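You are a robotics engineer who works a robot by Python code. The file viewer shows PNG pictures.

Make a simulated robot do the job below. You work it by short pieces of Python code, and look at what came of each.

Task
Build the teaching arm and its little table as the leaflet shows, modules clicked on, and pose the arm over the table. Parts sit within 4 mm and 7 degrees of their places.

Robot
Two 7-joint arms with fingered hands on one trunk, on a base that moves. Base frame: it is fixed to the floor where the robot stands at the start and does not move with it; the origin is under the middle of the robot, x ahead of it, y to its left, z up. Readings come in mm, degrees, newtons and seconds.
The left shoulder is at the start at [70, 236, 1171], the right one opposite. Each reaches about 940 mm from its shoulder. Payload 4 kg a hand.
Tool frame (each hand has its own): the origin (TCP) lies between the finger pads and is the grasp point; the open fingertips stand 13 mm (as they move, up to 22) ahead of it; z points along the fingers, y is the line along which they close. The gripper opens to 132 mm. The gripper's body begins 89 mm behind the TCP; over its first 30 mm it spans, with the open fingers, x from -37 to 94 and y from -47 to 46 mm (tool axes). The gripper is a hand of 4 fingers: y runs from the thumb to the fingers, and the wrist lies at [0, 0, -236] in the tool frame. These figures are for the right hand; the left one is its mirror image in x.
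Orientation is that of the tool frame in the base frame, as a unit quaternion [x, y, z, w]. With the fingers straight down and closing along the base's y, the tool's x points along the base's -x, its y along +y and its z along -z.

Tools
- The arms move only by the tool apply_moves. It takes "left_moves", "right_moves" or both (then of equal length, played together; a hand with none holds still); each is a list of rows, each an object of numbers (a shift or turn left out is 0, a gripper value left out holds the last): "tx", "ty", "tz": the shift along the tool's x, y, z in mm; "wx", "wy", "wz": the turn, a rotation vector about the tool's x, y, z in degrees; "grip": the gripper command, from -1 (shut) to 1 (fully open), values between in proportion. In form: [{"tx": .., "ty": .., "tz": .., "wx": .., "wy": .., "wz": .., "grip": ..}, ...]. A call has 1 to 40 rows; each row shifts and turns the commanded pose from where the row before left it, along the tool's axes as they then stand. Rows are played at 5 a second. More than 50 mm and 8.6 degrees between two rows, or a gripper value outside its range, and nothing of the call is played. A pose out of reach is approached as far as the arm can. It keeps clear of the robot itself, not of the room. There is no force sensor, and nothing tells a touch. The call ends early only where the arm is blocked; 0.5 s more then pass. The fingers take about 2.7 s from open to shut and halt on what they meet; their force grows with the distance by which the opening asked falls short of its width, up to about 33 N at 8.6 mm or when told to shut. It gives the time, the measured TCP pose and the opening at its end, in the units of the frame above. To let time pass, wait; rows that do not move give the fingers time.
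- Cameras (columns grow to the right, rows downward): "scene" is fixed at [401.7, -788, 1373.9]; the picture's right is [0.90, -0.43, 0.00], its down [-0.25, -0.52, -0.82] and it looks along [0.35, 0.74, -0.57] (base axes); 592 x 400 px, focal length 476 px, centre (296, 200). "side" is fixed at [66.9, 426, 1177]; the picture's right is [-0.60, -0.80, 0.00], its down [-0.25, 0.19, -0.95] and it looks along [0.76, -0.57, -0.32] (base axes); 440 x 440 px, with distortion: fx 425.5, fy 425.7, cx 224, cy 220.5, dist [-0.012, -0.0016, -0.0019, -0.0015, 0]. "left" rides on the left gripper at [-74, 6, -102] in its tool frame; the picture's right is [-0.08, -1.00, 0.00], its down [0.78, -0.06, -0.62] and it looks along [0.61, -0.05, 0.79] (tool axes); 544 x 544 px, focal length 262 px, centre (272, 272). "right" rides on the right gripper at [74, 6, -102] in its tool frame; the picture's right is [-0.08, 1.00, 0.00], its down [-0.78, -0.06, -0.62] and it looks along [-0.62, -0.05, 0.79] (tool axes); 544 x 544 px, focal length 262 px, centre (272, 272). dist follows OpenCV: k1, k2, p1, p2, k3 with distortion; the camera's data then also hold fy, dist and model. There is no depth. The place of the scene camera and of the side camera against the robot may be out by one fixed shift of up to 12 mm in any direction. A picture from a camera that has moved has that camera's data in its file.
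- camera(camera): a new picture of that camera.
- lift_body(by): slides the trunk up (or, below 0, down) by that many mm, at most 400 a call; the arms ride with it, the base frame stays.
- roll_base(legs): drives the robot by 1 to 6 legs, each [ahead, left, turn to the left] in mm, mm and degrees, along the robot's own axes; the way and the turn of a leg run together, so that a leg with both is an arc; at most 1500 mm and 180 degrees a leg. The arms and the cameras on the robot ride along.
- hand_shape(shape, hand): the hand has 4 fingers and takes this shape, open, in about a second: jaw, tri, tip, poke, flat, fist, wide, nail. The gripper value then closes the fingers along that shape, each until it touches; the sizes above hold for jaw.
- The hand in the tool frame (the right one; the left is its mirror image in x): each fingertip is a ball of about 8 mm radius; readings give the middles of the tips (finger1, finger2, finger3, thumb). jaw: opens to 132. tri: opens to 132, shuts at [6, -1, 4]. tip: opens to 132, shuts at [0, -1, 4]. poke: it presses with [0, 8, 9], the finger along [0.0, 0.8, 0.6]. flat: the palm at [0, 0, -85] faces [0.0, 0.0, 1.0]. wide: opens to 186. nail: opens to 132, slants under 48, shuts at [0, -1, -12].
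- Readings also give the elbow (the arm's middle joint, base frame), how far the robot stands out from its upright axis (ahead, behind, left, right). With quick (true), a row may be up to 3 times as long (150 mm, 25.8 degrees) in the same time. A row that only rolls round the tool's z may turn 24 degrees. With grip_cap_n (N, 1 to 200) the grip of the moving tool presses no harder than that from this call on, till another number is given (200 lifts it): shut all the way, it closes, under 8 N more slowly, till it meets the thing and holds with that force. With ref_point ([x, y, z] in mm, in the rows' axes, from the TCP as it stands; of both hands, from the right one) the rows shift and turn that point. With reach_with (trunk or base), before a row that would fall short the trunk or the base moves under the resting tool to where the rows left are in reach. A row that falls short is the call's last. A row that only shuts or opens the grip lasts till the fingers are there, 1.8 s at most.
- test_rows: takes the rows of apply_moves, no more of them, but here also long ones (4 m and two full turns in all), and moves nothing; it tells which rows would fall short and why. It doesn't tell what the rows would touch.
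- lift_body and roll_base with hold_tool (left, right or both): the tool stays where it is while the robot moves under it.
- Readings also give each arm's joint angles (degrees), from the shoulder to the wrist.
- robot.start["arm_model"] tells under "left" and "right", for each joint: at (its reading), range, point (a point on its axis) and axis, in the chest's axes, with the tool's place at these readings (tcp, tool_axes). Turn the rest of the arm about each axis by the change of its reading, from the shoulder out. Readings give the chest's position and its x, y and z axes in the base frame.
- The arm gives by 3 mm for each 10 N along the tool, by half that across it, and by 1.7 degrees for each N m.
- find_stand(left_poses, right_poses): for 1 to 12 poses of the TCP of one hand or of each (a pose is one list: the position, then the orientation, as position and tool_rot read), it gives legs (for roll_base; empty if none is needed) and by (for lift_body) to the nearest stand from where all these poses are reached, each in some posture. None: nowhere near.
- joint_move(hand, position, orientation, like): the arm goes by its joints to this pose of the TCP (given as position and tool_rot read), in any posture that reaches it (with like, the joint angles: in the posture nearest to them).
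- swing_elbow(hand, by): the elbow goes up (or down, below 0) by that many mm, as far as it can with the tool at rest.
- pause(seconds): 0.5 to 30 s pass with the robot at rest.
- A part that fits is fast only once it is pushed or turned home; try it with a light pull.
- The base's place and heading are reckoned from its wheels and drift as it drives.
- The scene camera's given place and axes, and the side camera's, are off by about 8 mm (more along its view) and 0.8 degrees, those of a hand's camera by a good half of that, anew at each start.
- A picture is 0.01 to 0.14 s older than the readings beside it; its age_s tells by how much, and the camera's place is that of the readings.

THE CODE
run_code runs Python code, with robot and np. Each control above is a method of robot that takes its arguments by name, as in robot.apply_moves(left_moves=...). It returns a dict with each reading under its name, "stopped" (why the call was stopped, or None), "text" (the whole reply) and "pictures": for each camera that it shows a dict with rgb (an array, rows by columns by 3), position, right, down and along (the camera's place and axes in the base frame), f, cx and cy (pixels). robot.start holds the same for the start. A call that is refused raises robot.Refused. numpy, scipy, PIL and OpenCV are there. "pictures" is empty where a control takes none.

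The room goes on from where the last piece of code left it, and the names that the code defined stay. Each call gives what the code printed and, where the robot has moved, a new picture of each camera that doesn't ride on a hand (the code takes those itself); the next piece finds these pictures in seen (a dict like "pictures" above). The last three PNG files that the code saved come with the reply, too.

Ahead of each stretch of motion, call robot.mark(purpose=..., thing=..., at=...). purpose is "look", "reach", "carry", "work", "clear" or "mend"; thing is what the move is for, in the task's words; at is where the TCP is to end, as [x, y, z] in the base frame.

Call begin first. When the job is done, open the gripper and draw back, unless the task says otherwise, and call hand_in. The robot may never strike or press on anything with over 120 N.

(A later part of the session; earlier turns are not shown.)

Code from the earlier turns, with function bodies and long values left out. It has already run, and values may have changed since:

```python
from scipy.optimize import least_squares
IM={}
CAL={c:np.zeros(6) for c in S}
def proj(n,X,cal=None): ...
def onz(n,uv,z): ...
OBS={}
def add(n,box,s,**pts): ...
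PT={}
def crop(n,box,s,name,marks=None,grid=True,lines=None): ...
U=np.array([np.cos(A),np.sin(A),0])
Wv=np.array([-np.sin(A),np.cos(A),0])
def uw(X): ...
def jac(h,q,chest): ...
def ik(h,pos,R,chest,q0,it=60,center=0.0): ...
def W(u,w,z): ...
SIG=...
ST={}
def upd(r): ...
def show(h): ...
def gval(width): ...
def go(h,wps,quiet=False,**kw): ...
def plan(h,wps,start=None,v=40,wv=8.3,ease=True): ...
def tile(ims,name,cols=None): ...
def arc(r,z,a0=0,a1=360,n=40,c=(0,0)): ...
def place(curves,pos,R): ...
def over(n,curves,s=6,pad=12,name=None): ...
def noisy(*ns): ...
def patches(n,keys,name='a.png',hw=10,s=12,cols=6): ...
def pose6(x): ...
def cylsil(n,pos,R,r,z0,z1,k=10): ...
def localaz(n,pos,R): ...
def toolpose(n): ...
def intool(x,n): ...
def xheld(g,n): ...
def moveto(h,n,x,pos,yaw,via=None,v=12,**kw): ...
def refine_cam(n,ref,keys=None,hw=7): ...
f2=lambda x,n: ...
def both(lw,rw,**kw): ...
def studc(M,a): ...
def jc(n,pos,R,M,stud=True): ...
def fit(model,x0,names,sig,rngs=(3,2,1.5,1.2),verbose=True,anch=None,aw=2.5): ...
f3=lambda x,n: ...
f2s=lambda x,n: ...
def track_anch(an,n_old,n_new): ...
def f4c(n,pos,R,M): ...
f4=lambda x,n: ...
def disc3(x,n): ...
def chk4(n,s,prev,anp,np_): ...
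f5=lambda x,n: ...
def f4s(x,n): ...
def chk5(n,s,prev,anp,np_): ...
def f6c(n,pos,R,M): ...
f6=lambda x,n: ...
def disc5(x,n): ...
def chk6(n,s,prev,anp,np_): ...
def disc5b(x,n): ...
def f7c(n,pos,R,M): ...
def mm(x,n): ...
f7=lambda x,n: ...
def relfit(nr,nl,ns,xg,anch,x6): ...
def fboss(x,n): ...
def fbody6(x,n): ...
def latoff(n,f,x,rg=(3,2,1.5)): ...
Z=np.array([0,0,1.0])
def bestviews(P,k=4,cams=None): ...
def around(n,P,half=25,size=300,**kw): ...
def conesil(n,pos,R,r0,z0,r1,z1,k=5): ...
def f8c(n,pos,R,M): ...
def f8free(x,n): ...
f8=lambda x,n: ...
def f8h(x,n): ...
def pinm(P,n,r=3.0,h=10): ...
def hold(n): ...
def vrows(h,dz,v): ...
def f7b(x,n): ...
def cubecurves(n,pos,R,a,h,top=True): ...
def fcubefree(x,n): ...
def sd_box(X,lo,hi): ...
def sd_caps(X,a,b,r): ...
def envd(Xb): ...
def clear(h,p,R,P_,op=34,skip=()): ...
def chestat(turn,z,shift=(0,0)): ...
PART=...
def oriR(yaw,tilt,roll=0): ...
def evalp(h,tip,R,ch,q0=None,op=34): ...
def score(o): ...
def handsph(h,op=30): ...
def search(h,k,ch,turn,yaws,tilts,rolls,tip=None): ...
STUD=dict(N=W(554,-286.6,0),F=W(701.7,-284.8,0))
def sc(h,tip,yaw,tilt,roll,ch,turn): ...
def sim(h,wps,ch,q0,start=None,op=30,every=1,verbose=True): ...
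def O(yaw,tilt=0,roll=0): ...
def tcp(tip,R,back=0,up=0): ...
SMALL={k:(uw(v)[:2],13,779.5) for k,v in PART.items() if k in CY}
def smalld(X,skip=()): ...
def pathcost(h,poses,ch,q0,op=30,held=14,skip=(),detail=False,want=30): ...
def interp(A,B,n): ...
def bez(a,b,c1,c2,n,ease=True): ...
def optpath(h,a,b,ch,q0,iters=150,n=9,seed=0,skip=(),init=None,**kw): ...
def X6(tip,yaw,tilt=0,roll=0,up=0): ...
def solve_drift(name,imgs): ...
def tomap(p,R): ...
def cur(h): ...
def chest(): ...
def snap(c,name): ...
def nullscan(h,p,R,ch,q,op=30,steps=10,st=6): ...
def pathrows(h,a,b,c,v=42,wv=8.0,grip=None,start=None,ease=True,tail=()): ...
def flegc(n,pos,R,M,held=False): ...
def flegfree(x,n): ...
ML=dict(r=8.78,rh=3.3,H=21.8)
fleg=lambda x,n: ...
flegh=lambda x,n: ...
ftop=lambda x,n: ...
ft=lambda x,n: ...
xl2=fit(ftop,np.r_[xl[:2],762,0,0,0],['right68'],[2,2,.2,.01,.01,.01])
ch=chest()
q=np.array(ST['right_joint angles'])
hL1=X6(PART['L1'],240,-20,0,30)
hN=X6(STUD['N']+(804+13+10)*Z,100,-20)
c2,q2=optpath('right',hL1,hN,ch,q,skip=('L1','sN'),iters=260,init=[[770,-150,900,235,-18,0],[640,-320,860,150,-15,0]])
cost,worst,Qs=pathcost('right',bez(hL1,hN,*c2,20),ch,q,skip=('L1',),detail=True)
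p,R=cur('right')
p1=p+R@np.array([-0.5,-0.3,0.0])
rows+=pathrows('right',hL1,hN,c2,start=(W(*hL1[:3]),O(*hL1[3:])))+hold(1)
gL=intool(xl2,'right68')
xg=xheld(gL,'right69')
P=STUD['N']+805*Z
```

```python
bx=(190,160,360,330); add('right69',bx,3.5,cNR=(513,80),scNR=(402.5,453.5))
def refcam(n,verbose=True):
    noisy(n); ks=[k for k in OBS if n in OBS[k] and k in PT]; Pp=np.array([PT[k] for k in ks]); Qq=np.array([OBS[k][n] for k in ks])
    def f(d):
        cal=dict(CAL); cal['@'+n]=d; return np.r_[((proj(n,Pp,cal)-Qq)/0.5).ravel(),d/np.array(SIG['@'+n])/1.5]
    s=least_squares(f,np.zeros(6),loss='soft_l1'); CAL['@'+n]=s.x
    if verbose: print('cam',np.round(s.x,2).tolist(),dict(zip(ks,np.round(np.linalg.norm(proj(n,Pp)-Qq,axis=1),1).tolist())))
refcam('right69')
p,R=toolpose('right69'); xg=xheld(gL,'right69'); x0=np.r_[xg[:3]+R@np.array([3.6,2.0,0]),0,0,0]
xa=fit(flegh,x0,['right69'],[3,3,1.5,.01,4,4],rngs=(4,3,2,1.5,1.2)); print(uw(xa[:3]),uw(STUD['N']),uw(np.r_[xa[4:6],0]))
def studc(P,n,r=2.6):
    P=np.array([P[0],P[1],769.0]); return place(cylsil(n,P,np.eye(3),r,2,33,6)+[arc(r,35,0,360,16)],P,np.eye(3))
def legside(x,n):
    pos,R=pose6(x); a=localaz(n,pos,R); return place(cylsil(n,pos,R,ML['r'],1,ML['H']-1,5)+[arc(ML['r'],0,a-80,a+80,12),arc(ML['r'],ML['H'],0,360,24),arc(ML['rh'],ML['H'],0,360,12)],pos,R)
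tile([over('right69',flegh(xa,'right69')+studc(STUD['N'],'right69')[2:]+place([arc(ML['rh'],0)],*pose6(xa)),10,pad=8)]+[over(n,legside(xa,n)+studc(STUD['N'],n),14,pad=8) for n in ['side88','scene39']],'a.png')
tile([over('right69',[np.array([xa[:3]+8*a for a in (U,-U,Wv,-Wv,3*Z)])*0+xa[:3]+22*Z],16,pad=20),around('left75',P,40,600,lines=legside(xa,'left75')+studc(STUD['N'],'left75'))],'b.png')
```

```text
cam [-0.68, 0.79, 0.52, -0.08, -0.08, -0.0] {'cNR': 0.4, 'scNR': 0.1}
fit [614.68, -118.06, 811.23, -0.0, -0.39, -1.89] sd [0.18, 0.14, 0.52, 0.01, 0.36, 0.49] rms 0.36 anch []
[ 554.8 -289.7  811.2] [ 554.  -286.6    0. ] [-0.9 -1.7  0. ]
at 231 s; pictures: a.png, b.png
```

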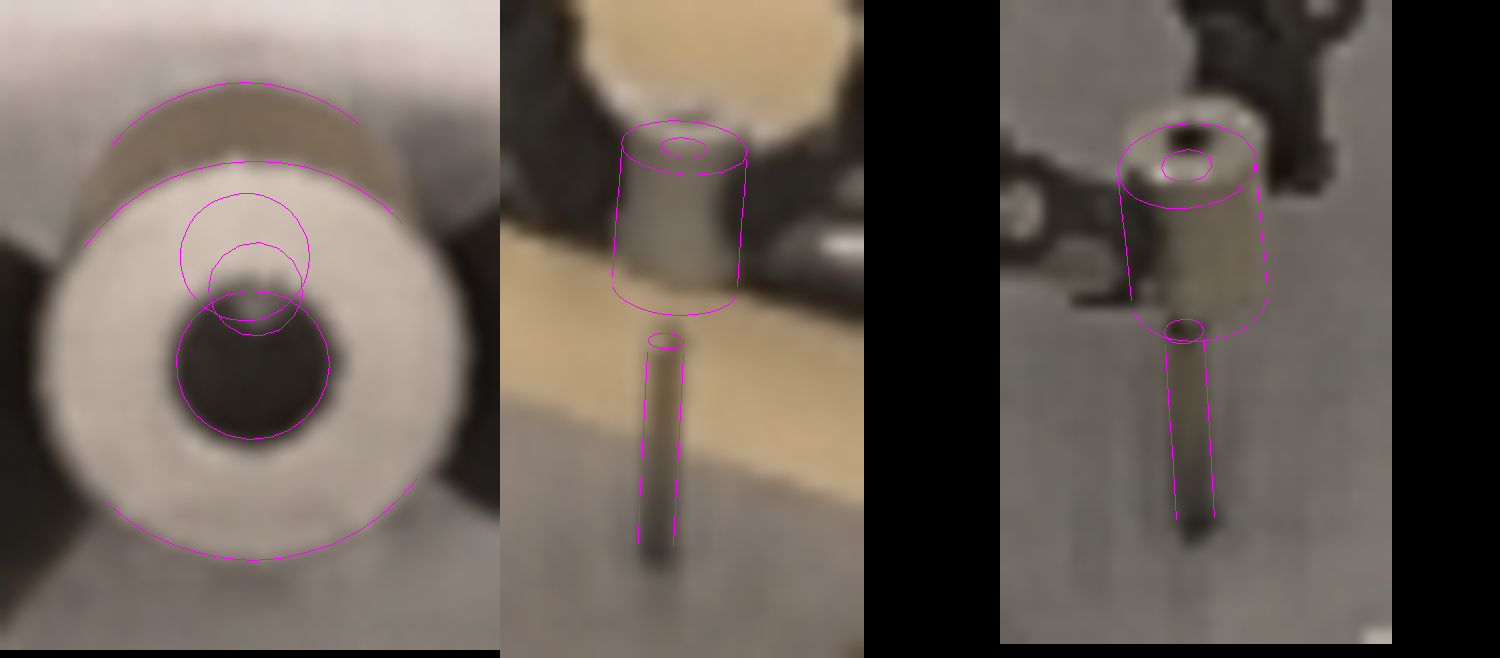

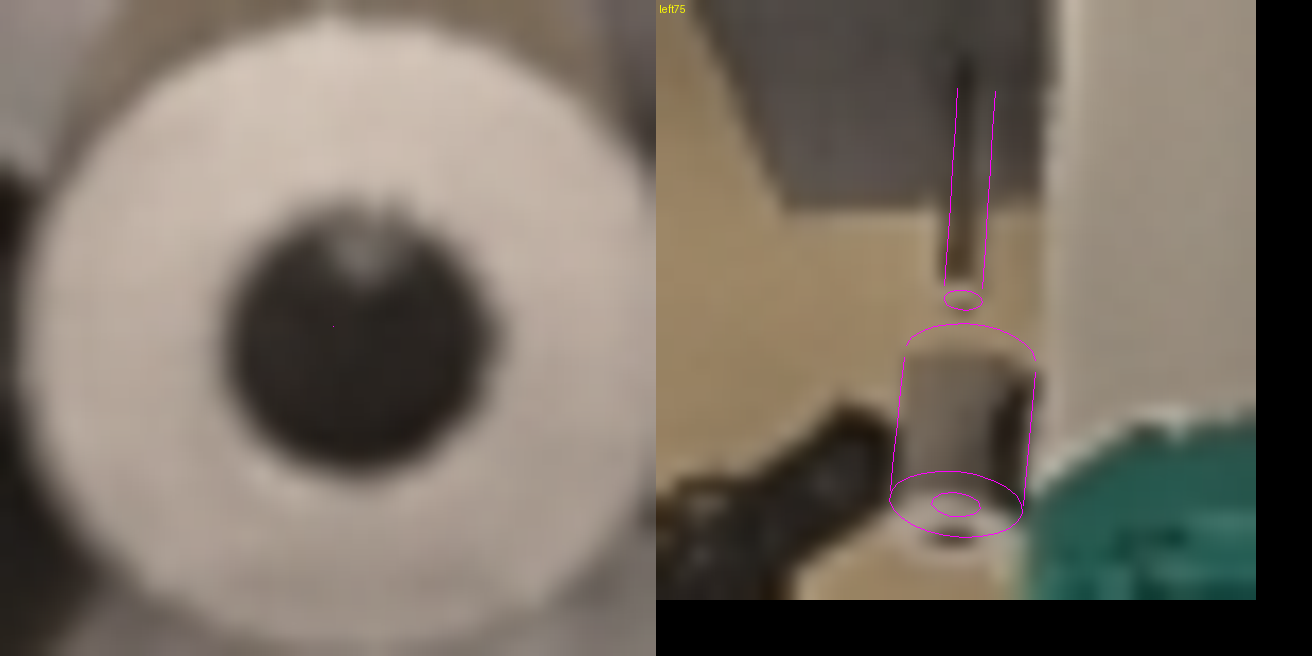

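```python
def flegm(x,n):
    pos,R=pose6(x); M=dict(r=x[6],rh=x[7],H=22.0); a=localaz(n,pos,R)
    if IM[n][0]=='right': return flegc(n,pos,R,M,True)
    return place(cylsil(n,pos,R,M['r'],0.8,5,3)+[arc(M['r'],0,a-50,a+50,8),arc(M['rh'],M['H'],0,360,10),arc(M['r'],M['H'],a+120,a+240,8)],pos,R)
x0=np.r_[W(554.8,-290.5,816),0,0,0,8.7,3.5]
xa=fit(flegm,x0,['right69','scene39','left75','side88'],[2,2,2,.01,4,4,.3,.3],rngs=(2,1.5,1.2,1)); print(uw(xa[:3]),uw(np.r_[xa[4:6],0]))
def fstud(x,n): 
    P=np.array([x[0],x[1],769.0]); return place(cylsil(n,P,np.eye(3),x[2],4,31,8),P,np.eye(3))
for n in ['scene39','left75','side88']:
    xs=fit(fstud,[*STUD['N'][:2],2.8],[n],[1,1,1],verbose=False); print(n,np.round(uw(np.r_[xs[:2],0]-STUD['N']),2),round(xs[2],2))
xs=fit(fstud,[*STUD['N'][:2],2.8],['right25','right66','right21'],[1,1,1])
xs=fit(fstud,[*STUD['F'][:2],2.8],['right66','right21'],[1,1,1])
ML.update(r=xa[6],rh=xa[7],H=22.0)
tile([over('right69',flegh(xa,'right69')+studc(STUD['N'],'right69')[2:]+place([arc(ML['rh'],0)],*pose6(xa)),9,pad=6)]+[over(n,legside(xa,n)+studc(STUD['N'],n),14,pad=6) for n in ['side88','scene39','left75']],'a.png')
```

```text
fit [614.93, -118.67, 814.34, 0.0, -0.41, -1.98, 8.72, 3.47] sd [0.16, 0.12, 0.23, 0.01, 0.33, 0.45, 0.04, 0.05] rms 0.42 anch []
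[ 554.9 -290.4  814.3] [-1.  -1.8  0. ]
scene39 [-0.1  0.   0. ] 2.74
left75 [-0.6  0.2  0. ] 1.43
side88 [-0.3 -0.2  0. ] 2.69
fit [612.76, -114.82, 2.87] sd [0.09, 0.18, 0.06] rms 0.46 anch []
fit [751.99, -72.95, 2.87] sd [0.14, 0.17, 0.1] rms 0.34 anch []
at 231 s; pictures: a.png
```

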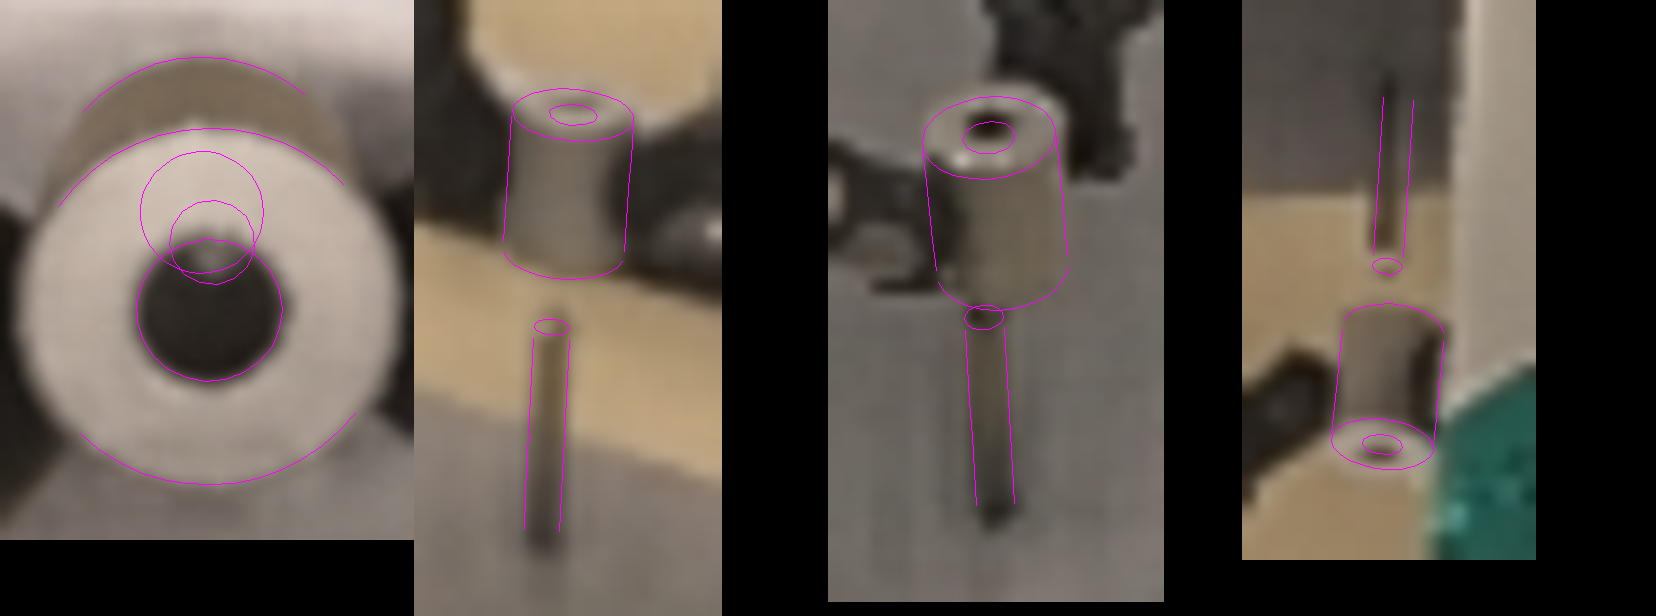

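```python
xh=np.r_[W(554.9,-290.5,814.9),0,xa[4],xa[5]]; gL=intool(xh,'right69')
r=moveto('right','right69',xh,STUD['N']+806.5*Z,0,v=4); 
snap('right','right70'); snap('left','left76'); snap('side','side89'); snap('scene','scene40')
noisy('right70'); refine_cam('right70','right69',['cNR','scNR'])
xg=xheld(gL,'right70'); print(uw(xg[:3]),xg[3:])
xa=fit(flegh,np.r_[xg[:3],0,xg[4:]],['right70'],[1,1,.2,.01,2,2]); print(uw(xa[:3]-STUD['N']))
tile([over('right70',flegh(xa,'right70')+studc(STUD['N'],'right70',2.85)[2:]+place([arc(ML['rh'],0)],*pose6(xa)),9,pad=6)]+[over(n,legside(xa,n)+studc(STUD['N'],n),14,pad=6) for n in ['side89','scene40','left76']],'a.png')
tile([around('right70',xa[:3]+22*Z,12,450)]+[around(n,P,25,450) for n in ['side89','scene40','left76']],'b.png')
```

```text
right t 231.9 stopped None uw [ 554.6 -280.5  823.8] yaw/tilt/roll [116.7, -18.78, 1.7] w 13.0 
  q [98.1, -0.7, -124.3, 121.1, -70.7, 1.8, 33.6] elbow [ 695.5 -354.2 1282.5] chest z 1252.2 
  tips [[23.2, 79.3, 3.6], [-0.1, 14.4, 4.0], [-23.7, 89.9, -1.7], [0.3, -15.3, 4.2]]
cam 2 [-0.4, -0.12, 0.13, 0.01, -0.03, -0.03] res [0.3, 0.1]
[ 554.7 -286.2  806.8] [ 0.1  0.1 -0.2]
fit [613.5, -114.76, 806.73, -0.0, 0.1, -0.11] sd [0.17, 0.12, 0.21, 0.01, 0.34, 0.46] rms 0.23 anch []
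[  0.6   0.4 806.7]
at 232 s; pictures: scene, side, a.png, b.png
```

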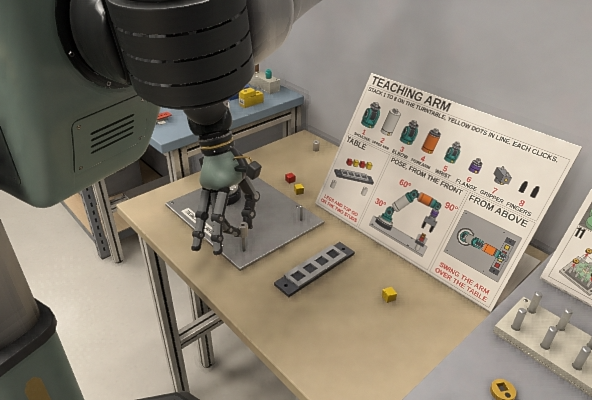

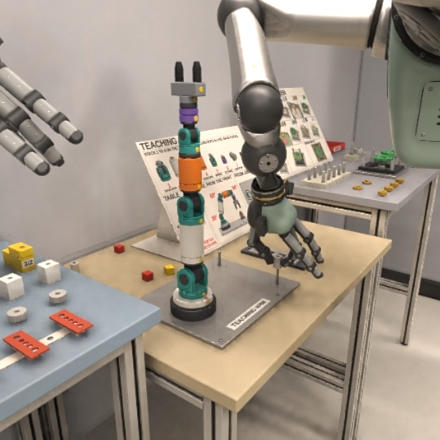

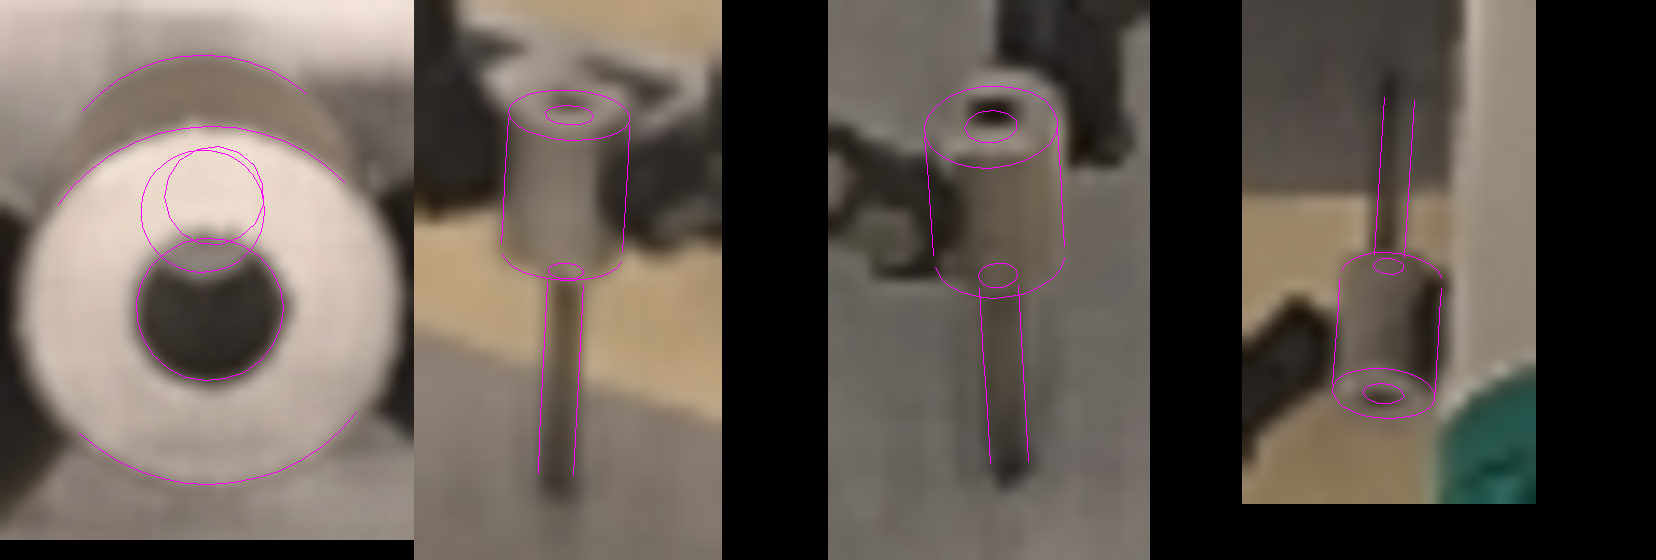

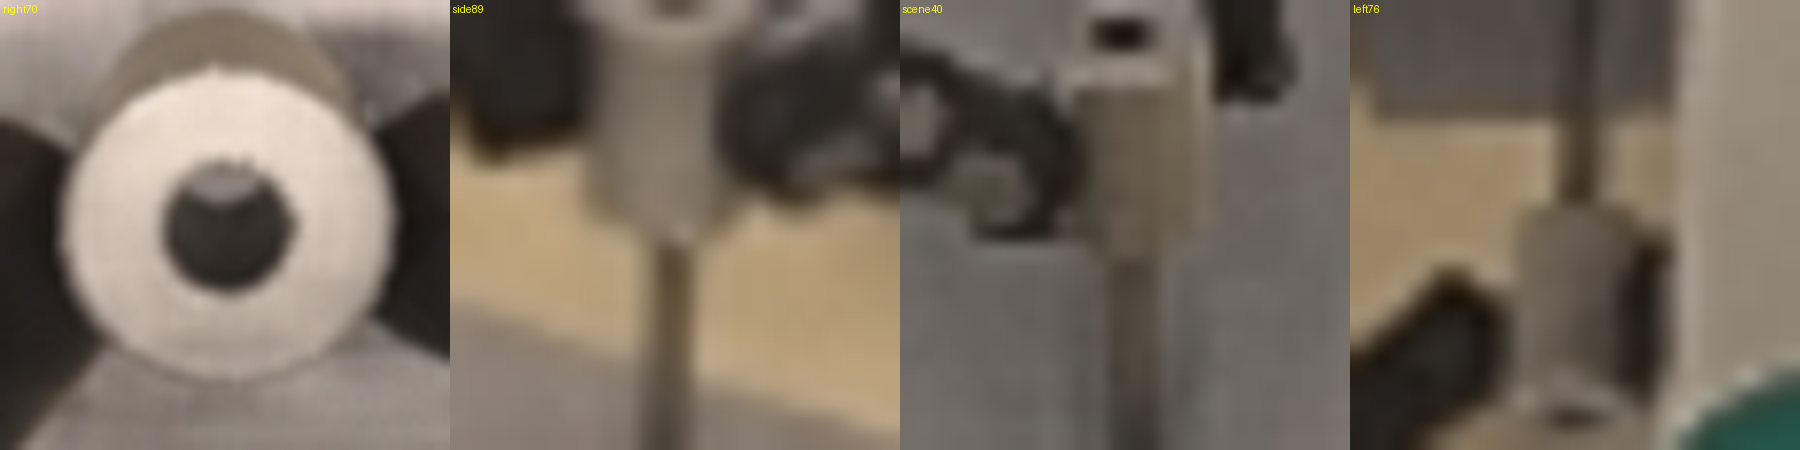

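```python
p,R=cur('right'); p0=p.copy()
rows=plan('right',[(p-0.6*U-0.4*Wv-0.8*Z,None,None,2),(p-0.6*U-0.4*Wv-11*Z,None,None,2.6)],ease=False)[0]+hold(1)
r=upd(robot.apply_moves(right_moves=rows)); show('right'); print(uw(cur('right')[0]-p0))
snap('right','right71'); snap('side','side90'); snap('scene','scene41')
tile([crop('right70',bx,2.6,None),crop('right71',bx,2.6,None)]+[around(n,P,25,450) for n in ['side90','scene41']],'b.png')
```

```text
right t 233.2 stopped None uw [ 554.1 -280.9  812.2] yaw/tilt/roll [116.68, -18.83, 1.8] w 13.0 
  q [96.7, -1.2, -125.5, 119.9, -70.2, 0.6, 33.1] elbow [ 696.7 -355.9 1275.3] chest z 1252.2 
  tips [[23.2, 79.3, 3.6], [-0.1, 14.4, 4.0], [-23.7, 89.9, -1.7], [0.3, -15.3, 4.2]]
[ -0.5  -0.5 -11.6]
at 233 s; pictures: scene, side, b.png
```

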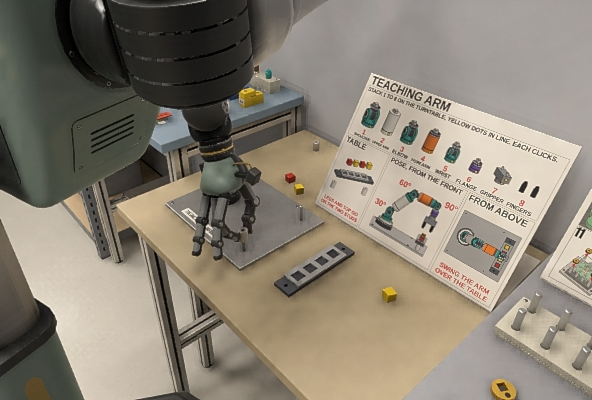

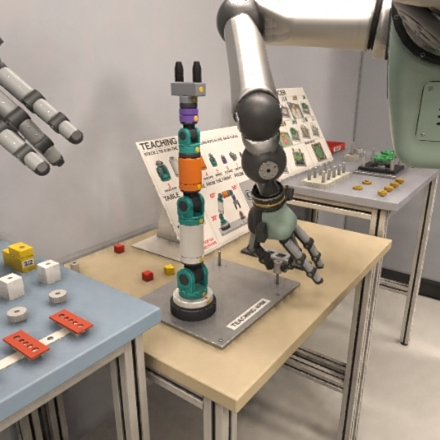

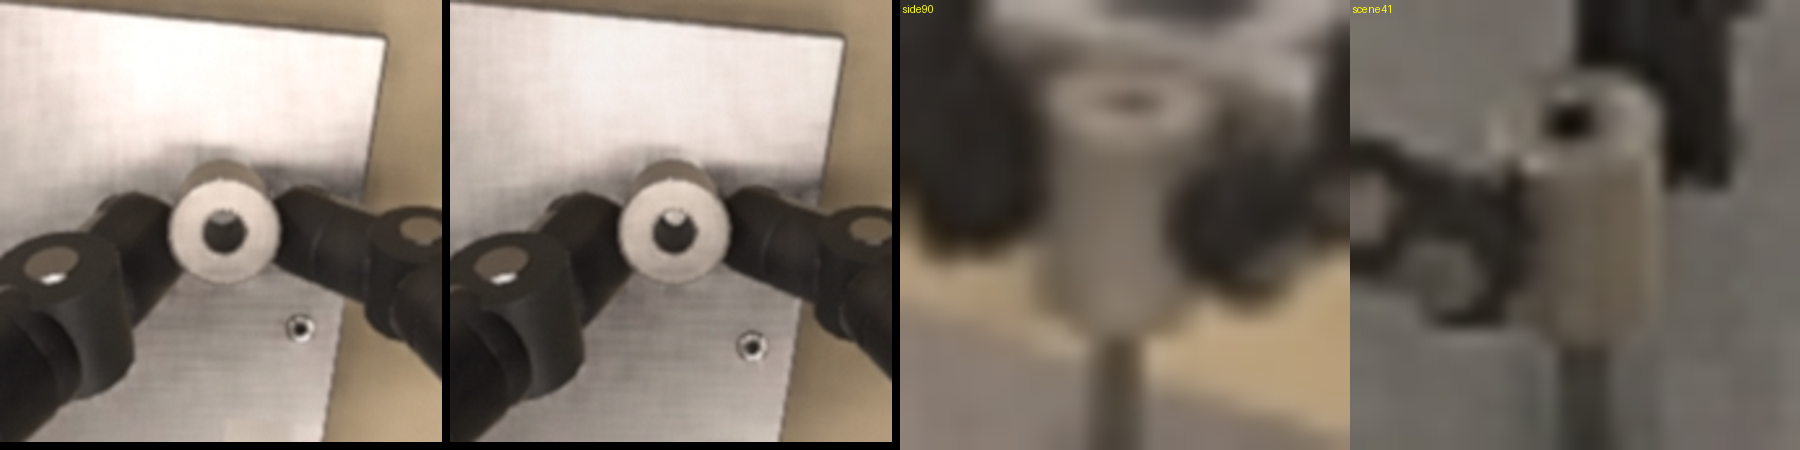

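```python
p0=cur('right')[0].copy()
r=upd(robot.apply_moves(right_moves=vrows('right',-22,7.5)+vrows('right',-7.5,2.6)+hold(1))); show('right'); print(uw(cur('right')[0]-p0))
snap('right','right72'); snap('side','side91'); snap('scene','scene42'); snap('left','left77')
xs=np.r_[STUD['N']+768.7*Z,0,0,0]
tile([crop('right72',bx,2.6,None)]+[around(n,P-22*Z,28,450,lines=legside(xs,n)) for n in ['side91','scene42','left77']],'b.png')
```

```text
right t 235.1 stopped None uw [ 554.3 -280.3  782.6] yaw/tilt/roll [116.88, -18.81, 1.57] w 12.6 
  q [93.1, -2.3, -128.1, 116.2, -69.0, -2.2, 31.5] elbow [ 691.3 -346.9 1249.2] chest z 1252.3 
  tips [[23.2, 79.3, 3.6], [-0.7, 13.0, 4.9], [-23.3, 88.6, -1.4], [-0.1, -14.3, 2.3]]
[  0.2   0.7 -29.6]
at 235 s; pictures: scene, side, b.png
```

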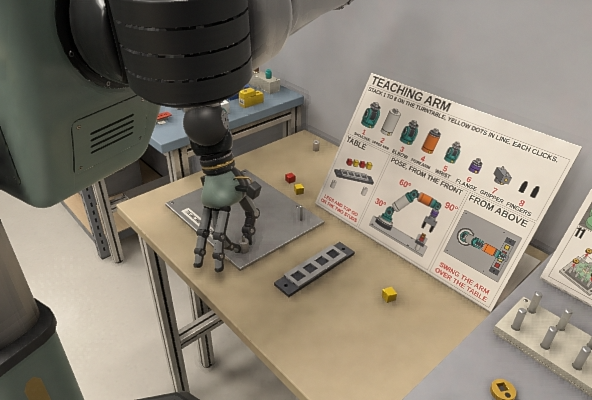

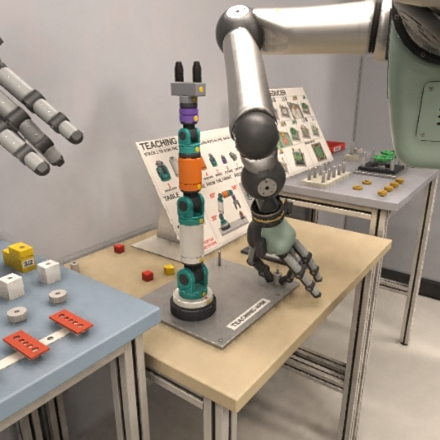

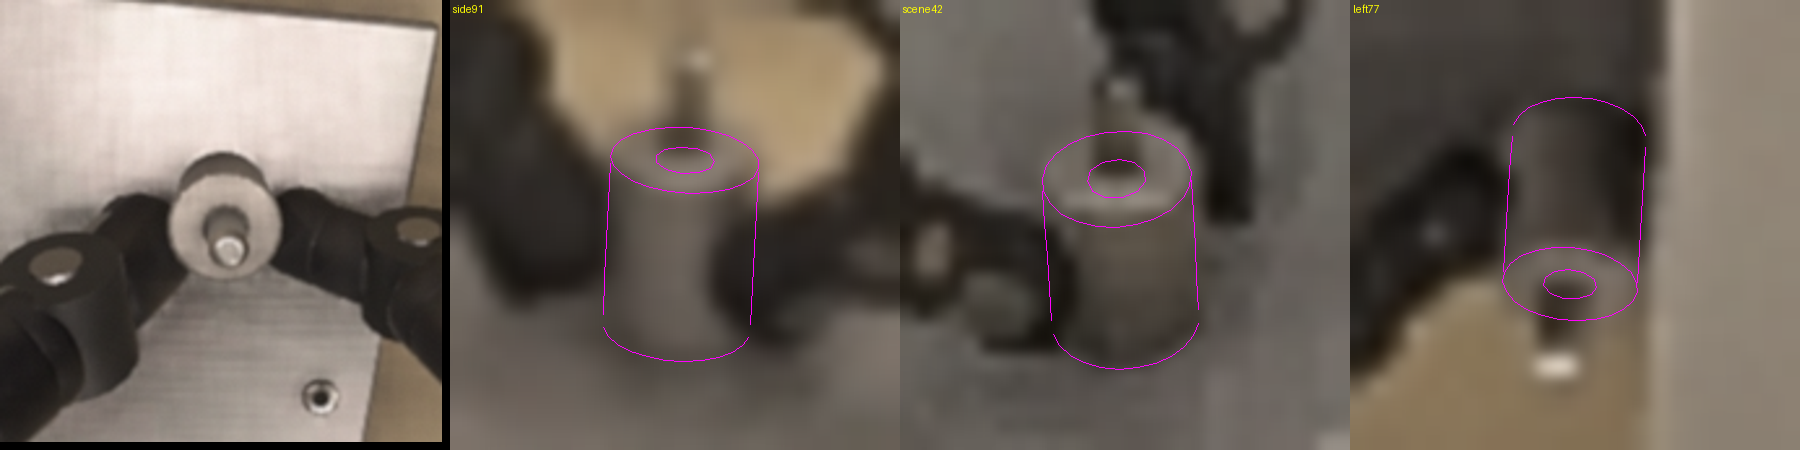

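```python
del SMALL['L1']; SMALL['sN']=(uw(STUD['N'])[:2],9,805)
ch=chest(); q=np.array(ST['right_joint angles']); p,R=cur('right')
for y,t in [(180,-33),(190,-33),(190,-28),(200,-30),(185,-25),(60,30),(75,30)]:
    out=[]
    for up in (0,30):
        s,o=sc('right',PART['L2']+up*Z,y,t,0,ch,16); out.append((round(s),None if o is None else (o[0].round().astype(int).tolist(),{k:v for k,v in o[1].items() if v[0]<45 and k!='table'})))
    print(y,t,out)
A0=np.r_[uw(p+42*Z),100,-19,0]; hL2=X6(PART['L2'],190,-30,0,32)
c3,q3=optpath('right',A0,hL2,ch,q,skip=('L2',),iters=260,n=10,init=[[660,-310,880,150,-15,0],[800,-150,880,200,-25,0]],op=34,held=0)
```

```text
180 -33 [(7, ([78, -10, -117, 39, -53, -20, -110], {'wall': (38, 'hand4'), 'blue': (43, 'hand10')})), (13, ([82, -8, -116, 45, -57, -20, -107], {'wall': (38, 'hand4'), 'blue': (43, 'hand10')}))]
190 -33 [(24, ([79, -3, -117, 50, -48, -21, -118], {'wall': (24, 'hand16')})), (24, ([83, -2, -116, 54, -51, -21, -116], {'wall': (24, 'hand16')}))]
190 -28 [(19, ([80, -6, -118, 43, -50, -13, -120], {'wall': (22, 'hand16')})), (22, ([83, -4, -117, 48, -53, -13, -117], {'wall': (22, 'hand16')}))]
200 -30 [(6, ([81, 0, -118, 52, -44, -15, -128], {'wall': (6, 'hand16')})), (6, ([84, 2, -117, 56, -47, -15, -126], {'wall': (6, 'hand16')}))]
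185 -25 [(3, ([79, -11, -120, 33, -53, -6, -117], {'wall': (18, 'hand4')})), (10, ([83, -9, -118, 39, -56, -7, -114], {'wall': (18, 'hand4')}))]
60 30 [(18, ([77, 10, -107, 51, -36, 2, 1], {'leaf': (26, 'wrist'), 'wall': (18, 'hand10'), 'blue': (36, 'hand20')})), (18, ([80, 12, -107, 56, -39, 1, 3], {'leaf': (34, 'wrist'), 'wall': (18, 'hand10'), 'blue': (36, 'hand20')}))]
75 30 [(7, ([77, 7, -109, 42, -37, 16, -15], {'leaf': (8, 'wrist'), 'wall': (7, 'hand10')})), (7, ([80, 10, -108, 47, -39, 14, -14], {'leaf': (13, 'wrist'), 'wall': (7, 'hand10')}))]
ctrl [[706, -244, 936, 141, 1, 0], [775, -112, 925, 165, -7, 0]] f 1065 {'stack': (28, 'wrist', 8), 'leaf': (24, 'hand16', 14), 'wall': (23, 'hand16', 19), 'table': (37, 'hand8', 19), 'small': (21, '', 19)} qend [84, -3, -116, 51, -52, -16, -116]
at 235 s; pictures: none, as the robot has not moved
```

```python
robot.mark(purpose='clear',thing='table leg',at=list(p+42*Z))
rows=[dict(grip=gval(32))]+plan('right',[(p+14*Z,None,None,14),(W(*A0[:3]),O(*A0[3:]),None,30)],ease=False)[0]
hL2=X6(PART['L2'],188,-30,0,32)
rows2=pathrows('right',A0,hL2,c3,start=(W(*A0[:3]),O(*A0[3:])),grip=gval(34))
print(len(rows),len(rows2),robot.test_rows(right_moves=rows+rows2)['text'].split('\n')[0][:300])
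r=upd(robot.apply_moves(right_moves=rows[:2],grip_cap_n=200))
robot.mark(purpose='reach',thing='second table leg',at=list(PART['L2']))
r=upd(robot.apply_moves(right_moves=rows[2:]+rows2)); show('right')
snap('right','right73'); snap('left','left78'); snap('side','side92')
ML.update(r=8.75,rh=3.4,H=22.0)
xl=fit(ftop,[*PT['L2t'][:2],762,0,0,0],['right73'],[3,3,.2,.01,.01,.01],rngs=(5,3,2,1.5)); print(uw(xl[:3]))
tile([crop('right73',(0,0,544,544),1.5,None),over('right73',ftop(xl,'right73'),10)],'a.png')
```

```text
3 14 every row is in reach
right t 240.6 stopped None uw [939.  -75.9 809.5] yaw/tilt/roll [-155.54, -29.75, -0.11] w 34.6 
  q [86.8, -5.3, -123.6, 52.3, -51.4, -11.5, -107.6] elbow [ 685.8 -329.3 1214.2] chest z 1249.6 
  tips [[22.6, 103.7, -12.7], [-0.3, 24.1, 4.3], [-22.8, 101.8, -11.3], [0.0, -27.2, 4.1]]
fit [922.26, 196.45, 762.07, -0.0, 0.0, -0.0] sd [0.06, 0.06, 0.21, 0.01, 0.01, 0.01] rms 0.26 anch []
[939.8 -76.9 762.1]
at 241 s; pictures: scene, side, a.png
```

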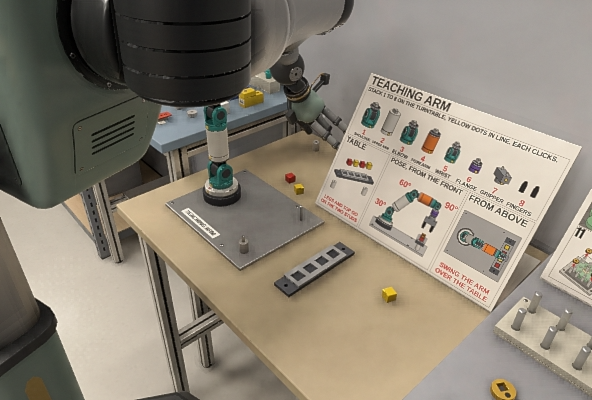

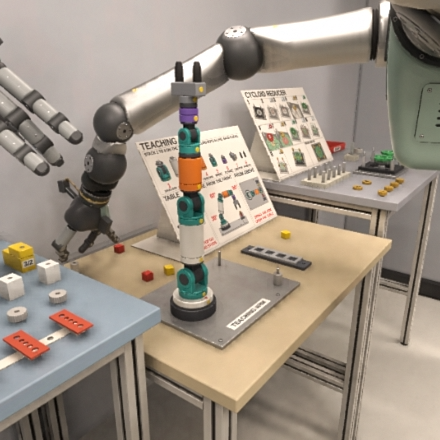

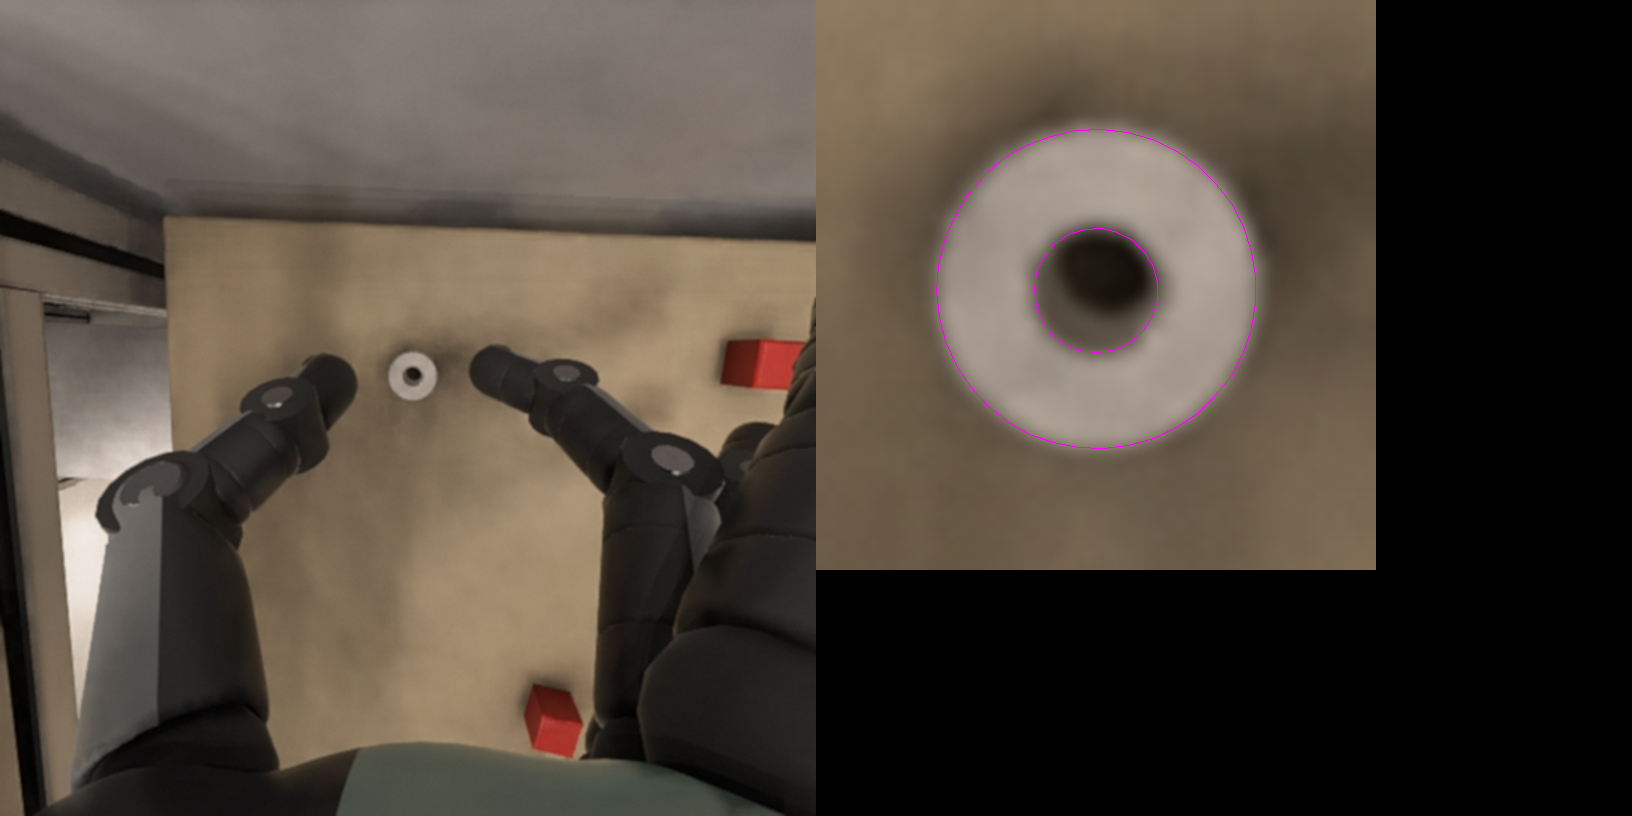

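```python
print(uw(onz('right73',np.array([500,229])/1.5,762)),uw(onz('right73',np.array([800,240])/1.5,762)))
p,R=toolpose('right73'); fw=R[:,0].copy(); fw[2]=0; fw/=np.linalg.norm(fw)
pt=xl[:3]+14*Z+2.2*fw-R@np.array([0,-0.3,4.3])
r=go('right',[(pt,R,gval(28),9)],start=(p,R))
snap('right','right74')
xl2=fit(ftop,xl,['right74'],[2,2,.2,.01,.01,.01]); p,R=toolpose('right74')
tipw=p+R@np.array([0,-0.3,4.3]); d=xl2[:3]-tipw; d[2]=0; print(uw(xl2[:3]),'tip z',tipw[2],'fw',d@fw,'y',d@R[:,1])
tile([crop('right74',(170,150,380,360),4,None,lines=ftop(xl2,'right74'))],'a.png')
ch=chest(); q=np.array(ST['right_joint angles'])
for y in (170,180,190,200,210):
    print(y,[ (lambda so:(round(so[0]),None if so[1] is None else so[1][0].round().astype(int).tolist()))(sc('right',STUD['F']+z*Z,y,-30,0,ch,16)) for z in (783,828)])
```

```text
[ 998.6 -107.   762. ] [1000.3 -221.5  762. ]
right t 242.2 stopped None uw [938.9 -77.4 781.4] yaw/tilt/roll [-155.51, -29.78, -0.22] w 28.8 
  q [83.3, -6.8, -125.2, 48.0, -48.9, -11.4, -108.9] elbow [ 678.3 -322.1 1191.3] chest z 1249.6 
  tips [[22.6, 103.7, -12.7], [-0.2, 22.4, 5.2], [-23.1, 99.6, -10.1], [-0.2, -23.8, 2.4]]
fit [921.82, 196.74, 762.71, -0.0, 0.0, 0.0] sd [0.06, 0.05, 0.46, 0.01, 0.01, 0.01] rms 0.33 anch []
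[939.5 -76.5 762.7] tip z 776.7709083143286 fw -1.2307672925546664 y -0.3875312909237032
170 [(17, [89, 10, -129, 117, -78, -39, -39]), (16, [97, 9, -129, 123, -79, -33, -35])]
180 [(25, [87, 16, -127, 120, -76, -46, -54]), (21, [96, 14, -128, 126, -77, -40, -48])]
190 [(43, [84, 24, -124, 123, -70, -53, -74]), (32, [93, 22, -125, 129, -73, -46, -65])]
200 [(32, [81, 34, -121, 125, -57, -55, -101]), (40, [89, 32, -121, 131, -66, -50, -89])]
210 [(19, [80, 43, -121, 126, -42, -53, -128]), (37, [85, 42, -117, 132, -55, -50, -116])]
at 242 s; pictures: scene, side, a.png
```

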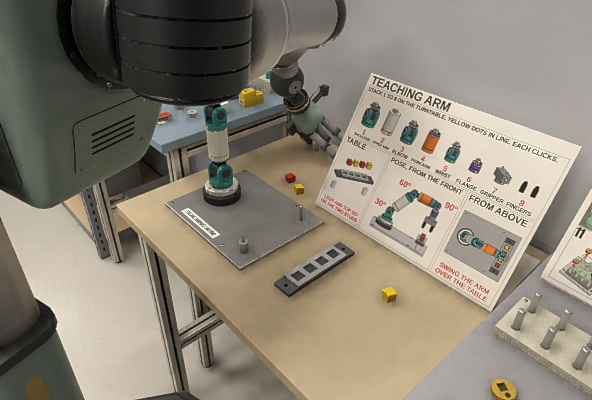

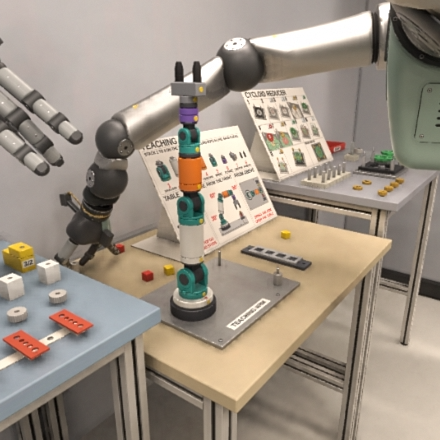

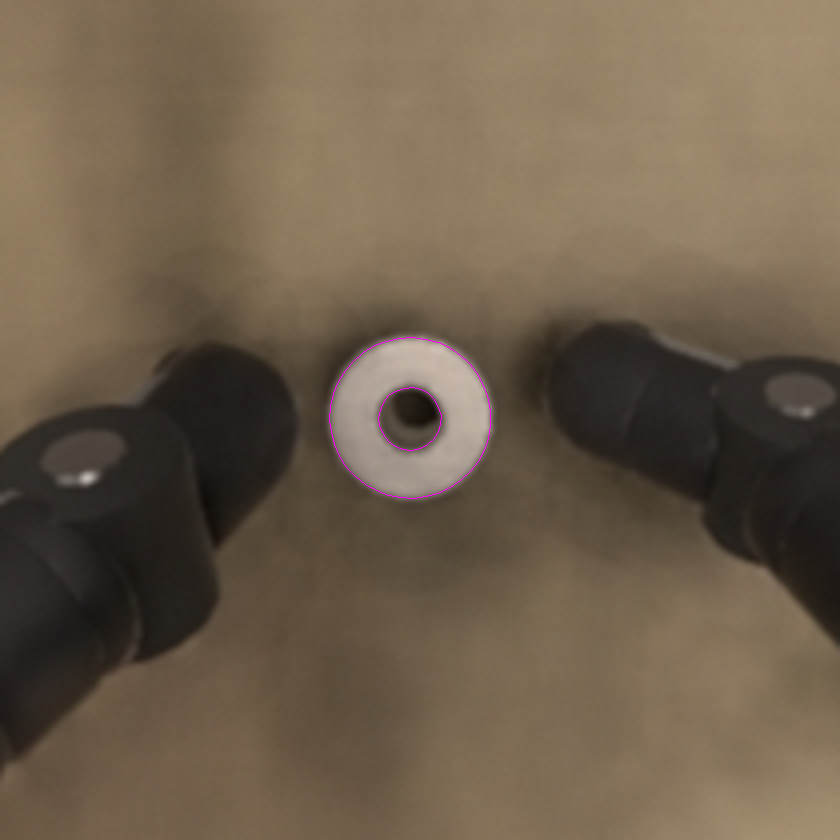

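```python
hL2=X6(PART['L2'],188,-30,0,30); hF=X6(STUD['F']+(804+14+9)*Z,198,-30)
c4,q4=optpath('right',hL2,hF,ch,q,skip=('L2','sF'),iters=260,n=10,init=[[850,-100,880,195,-25,0],[720,-200,870,200,-25,0]])
robot.mark(purpose='carry',thing='second table leg',at=list(tcp(STUD['F']+783*Z,O(198,-30))))
r=upd(robot.apply_moves(right_moves=[dict(grip=gval(8))],grip_cap_n=8)); show('right')
snap('right','right75')
xl3=fit(ftop,xl2,['right75'],[3,3,.2,.01,.01,.01],rngs=(6,4,2,1.5)); p,R=toolpose('right75')
tipw=p+R@np.array([0,-0.3,4.3]); d=xl3[:3]-tipw; d[2]=0; print(uw(xl3[:3]),'fw',d@fw,'y',d@R[:,1])
tile([crop('right75',(170,150,380,360),4,None,lines=ftop(xl3,'right75'))],'a.png')
```

```text
ctrl [[757, -102, 977, 212, -27, 0], [700, -211, 884, 197, -29, 0]] f 664 {'stack': (26, 'wrist', 6), 'leaf': (28, 'hand20', 5), 'joint': (36, 'J5', 14)} qend [88, 31, -120, 130, -69, -50, -85]
right t 243.7 stopped None uw [938.9 -77.4 781.4] yaw/tilt/roll [-155.51, -29.78, -0.22] w 14.4 
  q [83.3, -6.8, -125.2, 48.0, -48.9, -11.4, -108.9] elbow [ 678.3 -322.1 1191.3] chest z 1249.6 
  tips [[23.0, 92.2, -3.6], [0.1, 14.1, 5.7], [-23.0, 91.7, -3.0], [0.4, -15.0, 3.2]]
fit [922.09, 195.17, 763.52, -0.0, 0.0, 0.0] sd [0.07, 0.05, 0.52, 0.01, 0.01, 0.01] rms 0.44 anch []
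[939.3 -78.  763.5] fw -1.6232670624840948 y 1.1223763968978626
at 244 s; pictures: scene, side, a.png
```

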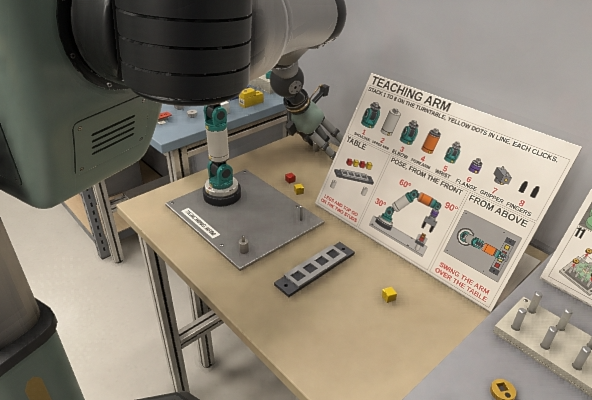

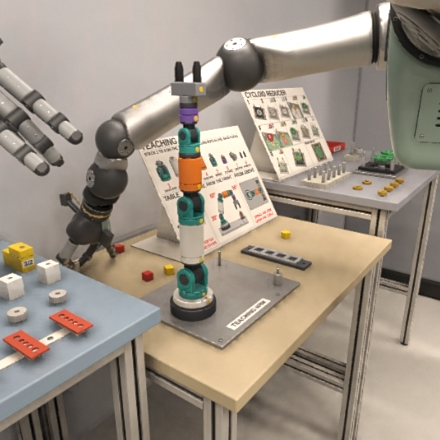

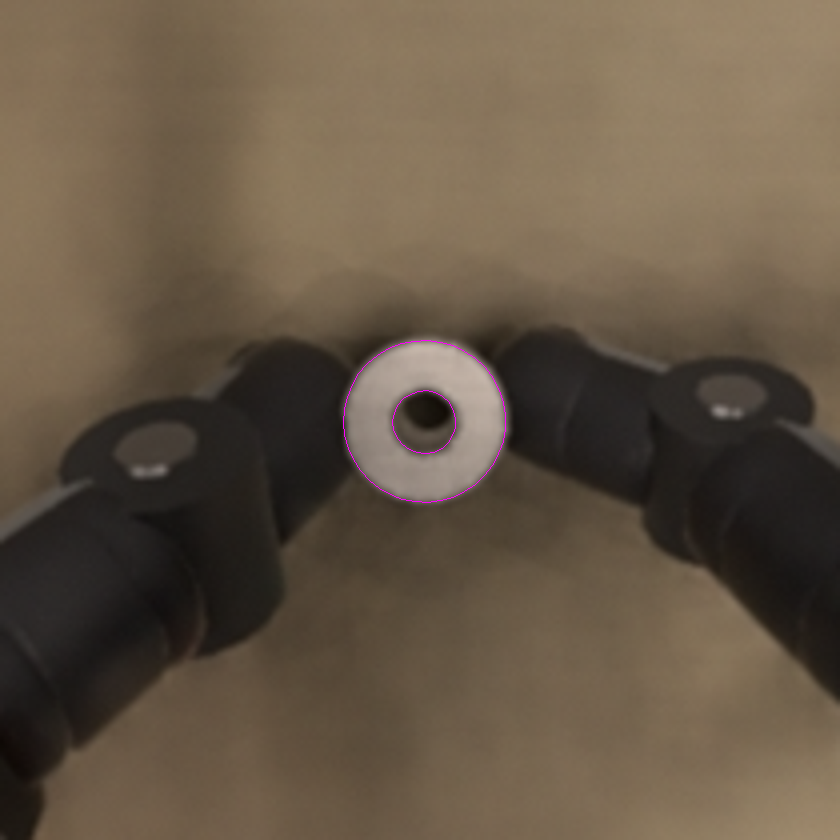

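```python
def worstnull(h,ps,ch,q,op=30,span=4,st=8):
    res=[]
    for i,(p,R) in enumerate(ps):
        q,e,P_=ik(h,p,R,ch,q,center=1.0,it=30); w={}
        for sgn in (-1,1):
            qq=q.copy(); prev=None
            for k in range(span):
                pp,Rc,P_,J=jac(h,qq,ch); nul=np.linalg.svd(J)[2][-1]; nul*= sgn*np.sign(nul[4]) if prev is None else np.sign(nul@prev); prev=nul
                for k_,v in clear(h,p,R,P_,op).items():
                    if k_ in('stack','leaf') and (k_ not in w or v[0]<w[k_][0]): w[k_]=v
                qq,e,_=ik(h,p,R,ch,qq+st*nul)
        res.append(w)
    print({k:min((r_[k],i) for i,r_ in enumerate(res)) for k in ('stack','leaf')})
worstnull('right',bez(hL2,hF,*c4,16),ch,q)
p,R=cur('right'); A=(p+30*Z,R); A0=np.r_[uw(A[0]),188,-30,0]
rows=plan('right',[(p+8*Z,None,None,8),(W(*A0[:3]),O(*A0[3:]),None,22)],ease=False)[0]+pathrows('right',A0,hF,c4,start=(W(*A0[:3]),O(*A0[3:])),v=38)+hold(1)
print(len(rows),robot.test_rows(right_moves=rows)['text'].split('\n')[0][:300])
```

```text
{'stack': ((23, 'wrist'), 4), 'leaf': ((27, 'hand16'), 5)}
15 every row is in reach
at 244 s; pictures: scene, side
```

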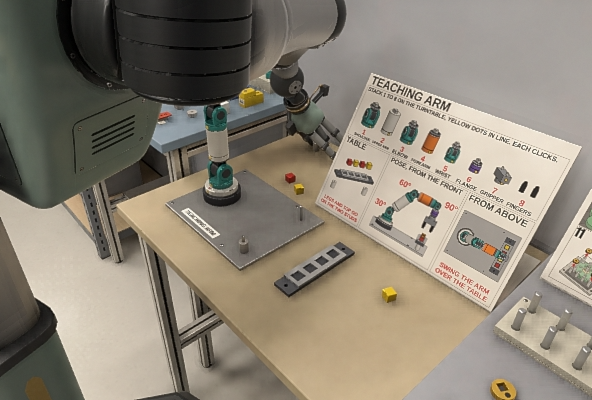

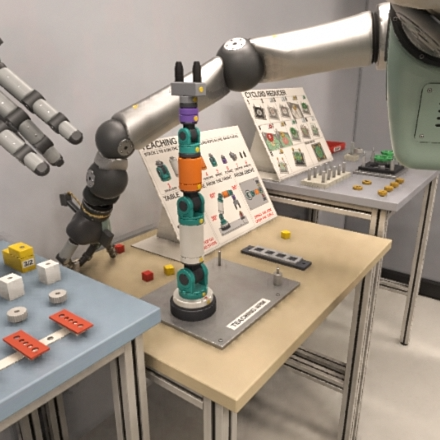

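```python
r=upd(robot.apply_moves(right_moves=rows)); show('right')
snap('right','right76'); snap('left','left79'); snap('side','side93'); snap('scene','scene43')
xl3[2]=762.3; gL=intool(xl3,'right75'); xg=xheld(gL,'right76'); print(uw(xg[:3]),xg[3:])
P=STUD['F']+805*Z
tile([crop('right76',bx,3.5,None,marks=[PT['sFt'],PT['sFb'],PT['cFR'],PT['scFR']],lines=flegh(xg,'right76')),around('side93',P,40,595),around('scene43',P,40,595)],'a.png')
patches('right76',['cFR','scFR','hF','yel1t','cNR','scNR'],'b.png',hw=10,s=14,cols=6)
```

```text
right t 247.2 stopped None uw [ 699.5 -287.5  828.1] yaw/tilt/roll [-145.24, -29.63, -0.11] w 13.1 
  q [93.8, 27.6, -126.8, 130.8, -63.9, -48.8, -82.2] elbow [ 720.1 -523.8 1251.5] chest z 1246.7 
  tips [[22.9, 77.3, 3.7], [0.1, 14.1, 5.7], [-23.1, 78.6, 4.6], [0.4, -15.0, 3.2]]
[ 700.6 -289.1  810.8] [10.3 -0.2 -0.1]
at 247 s; pictures: scene, side, a.png, b.png
```

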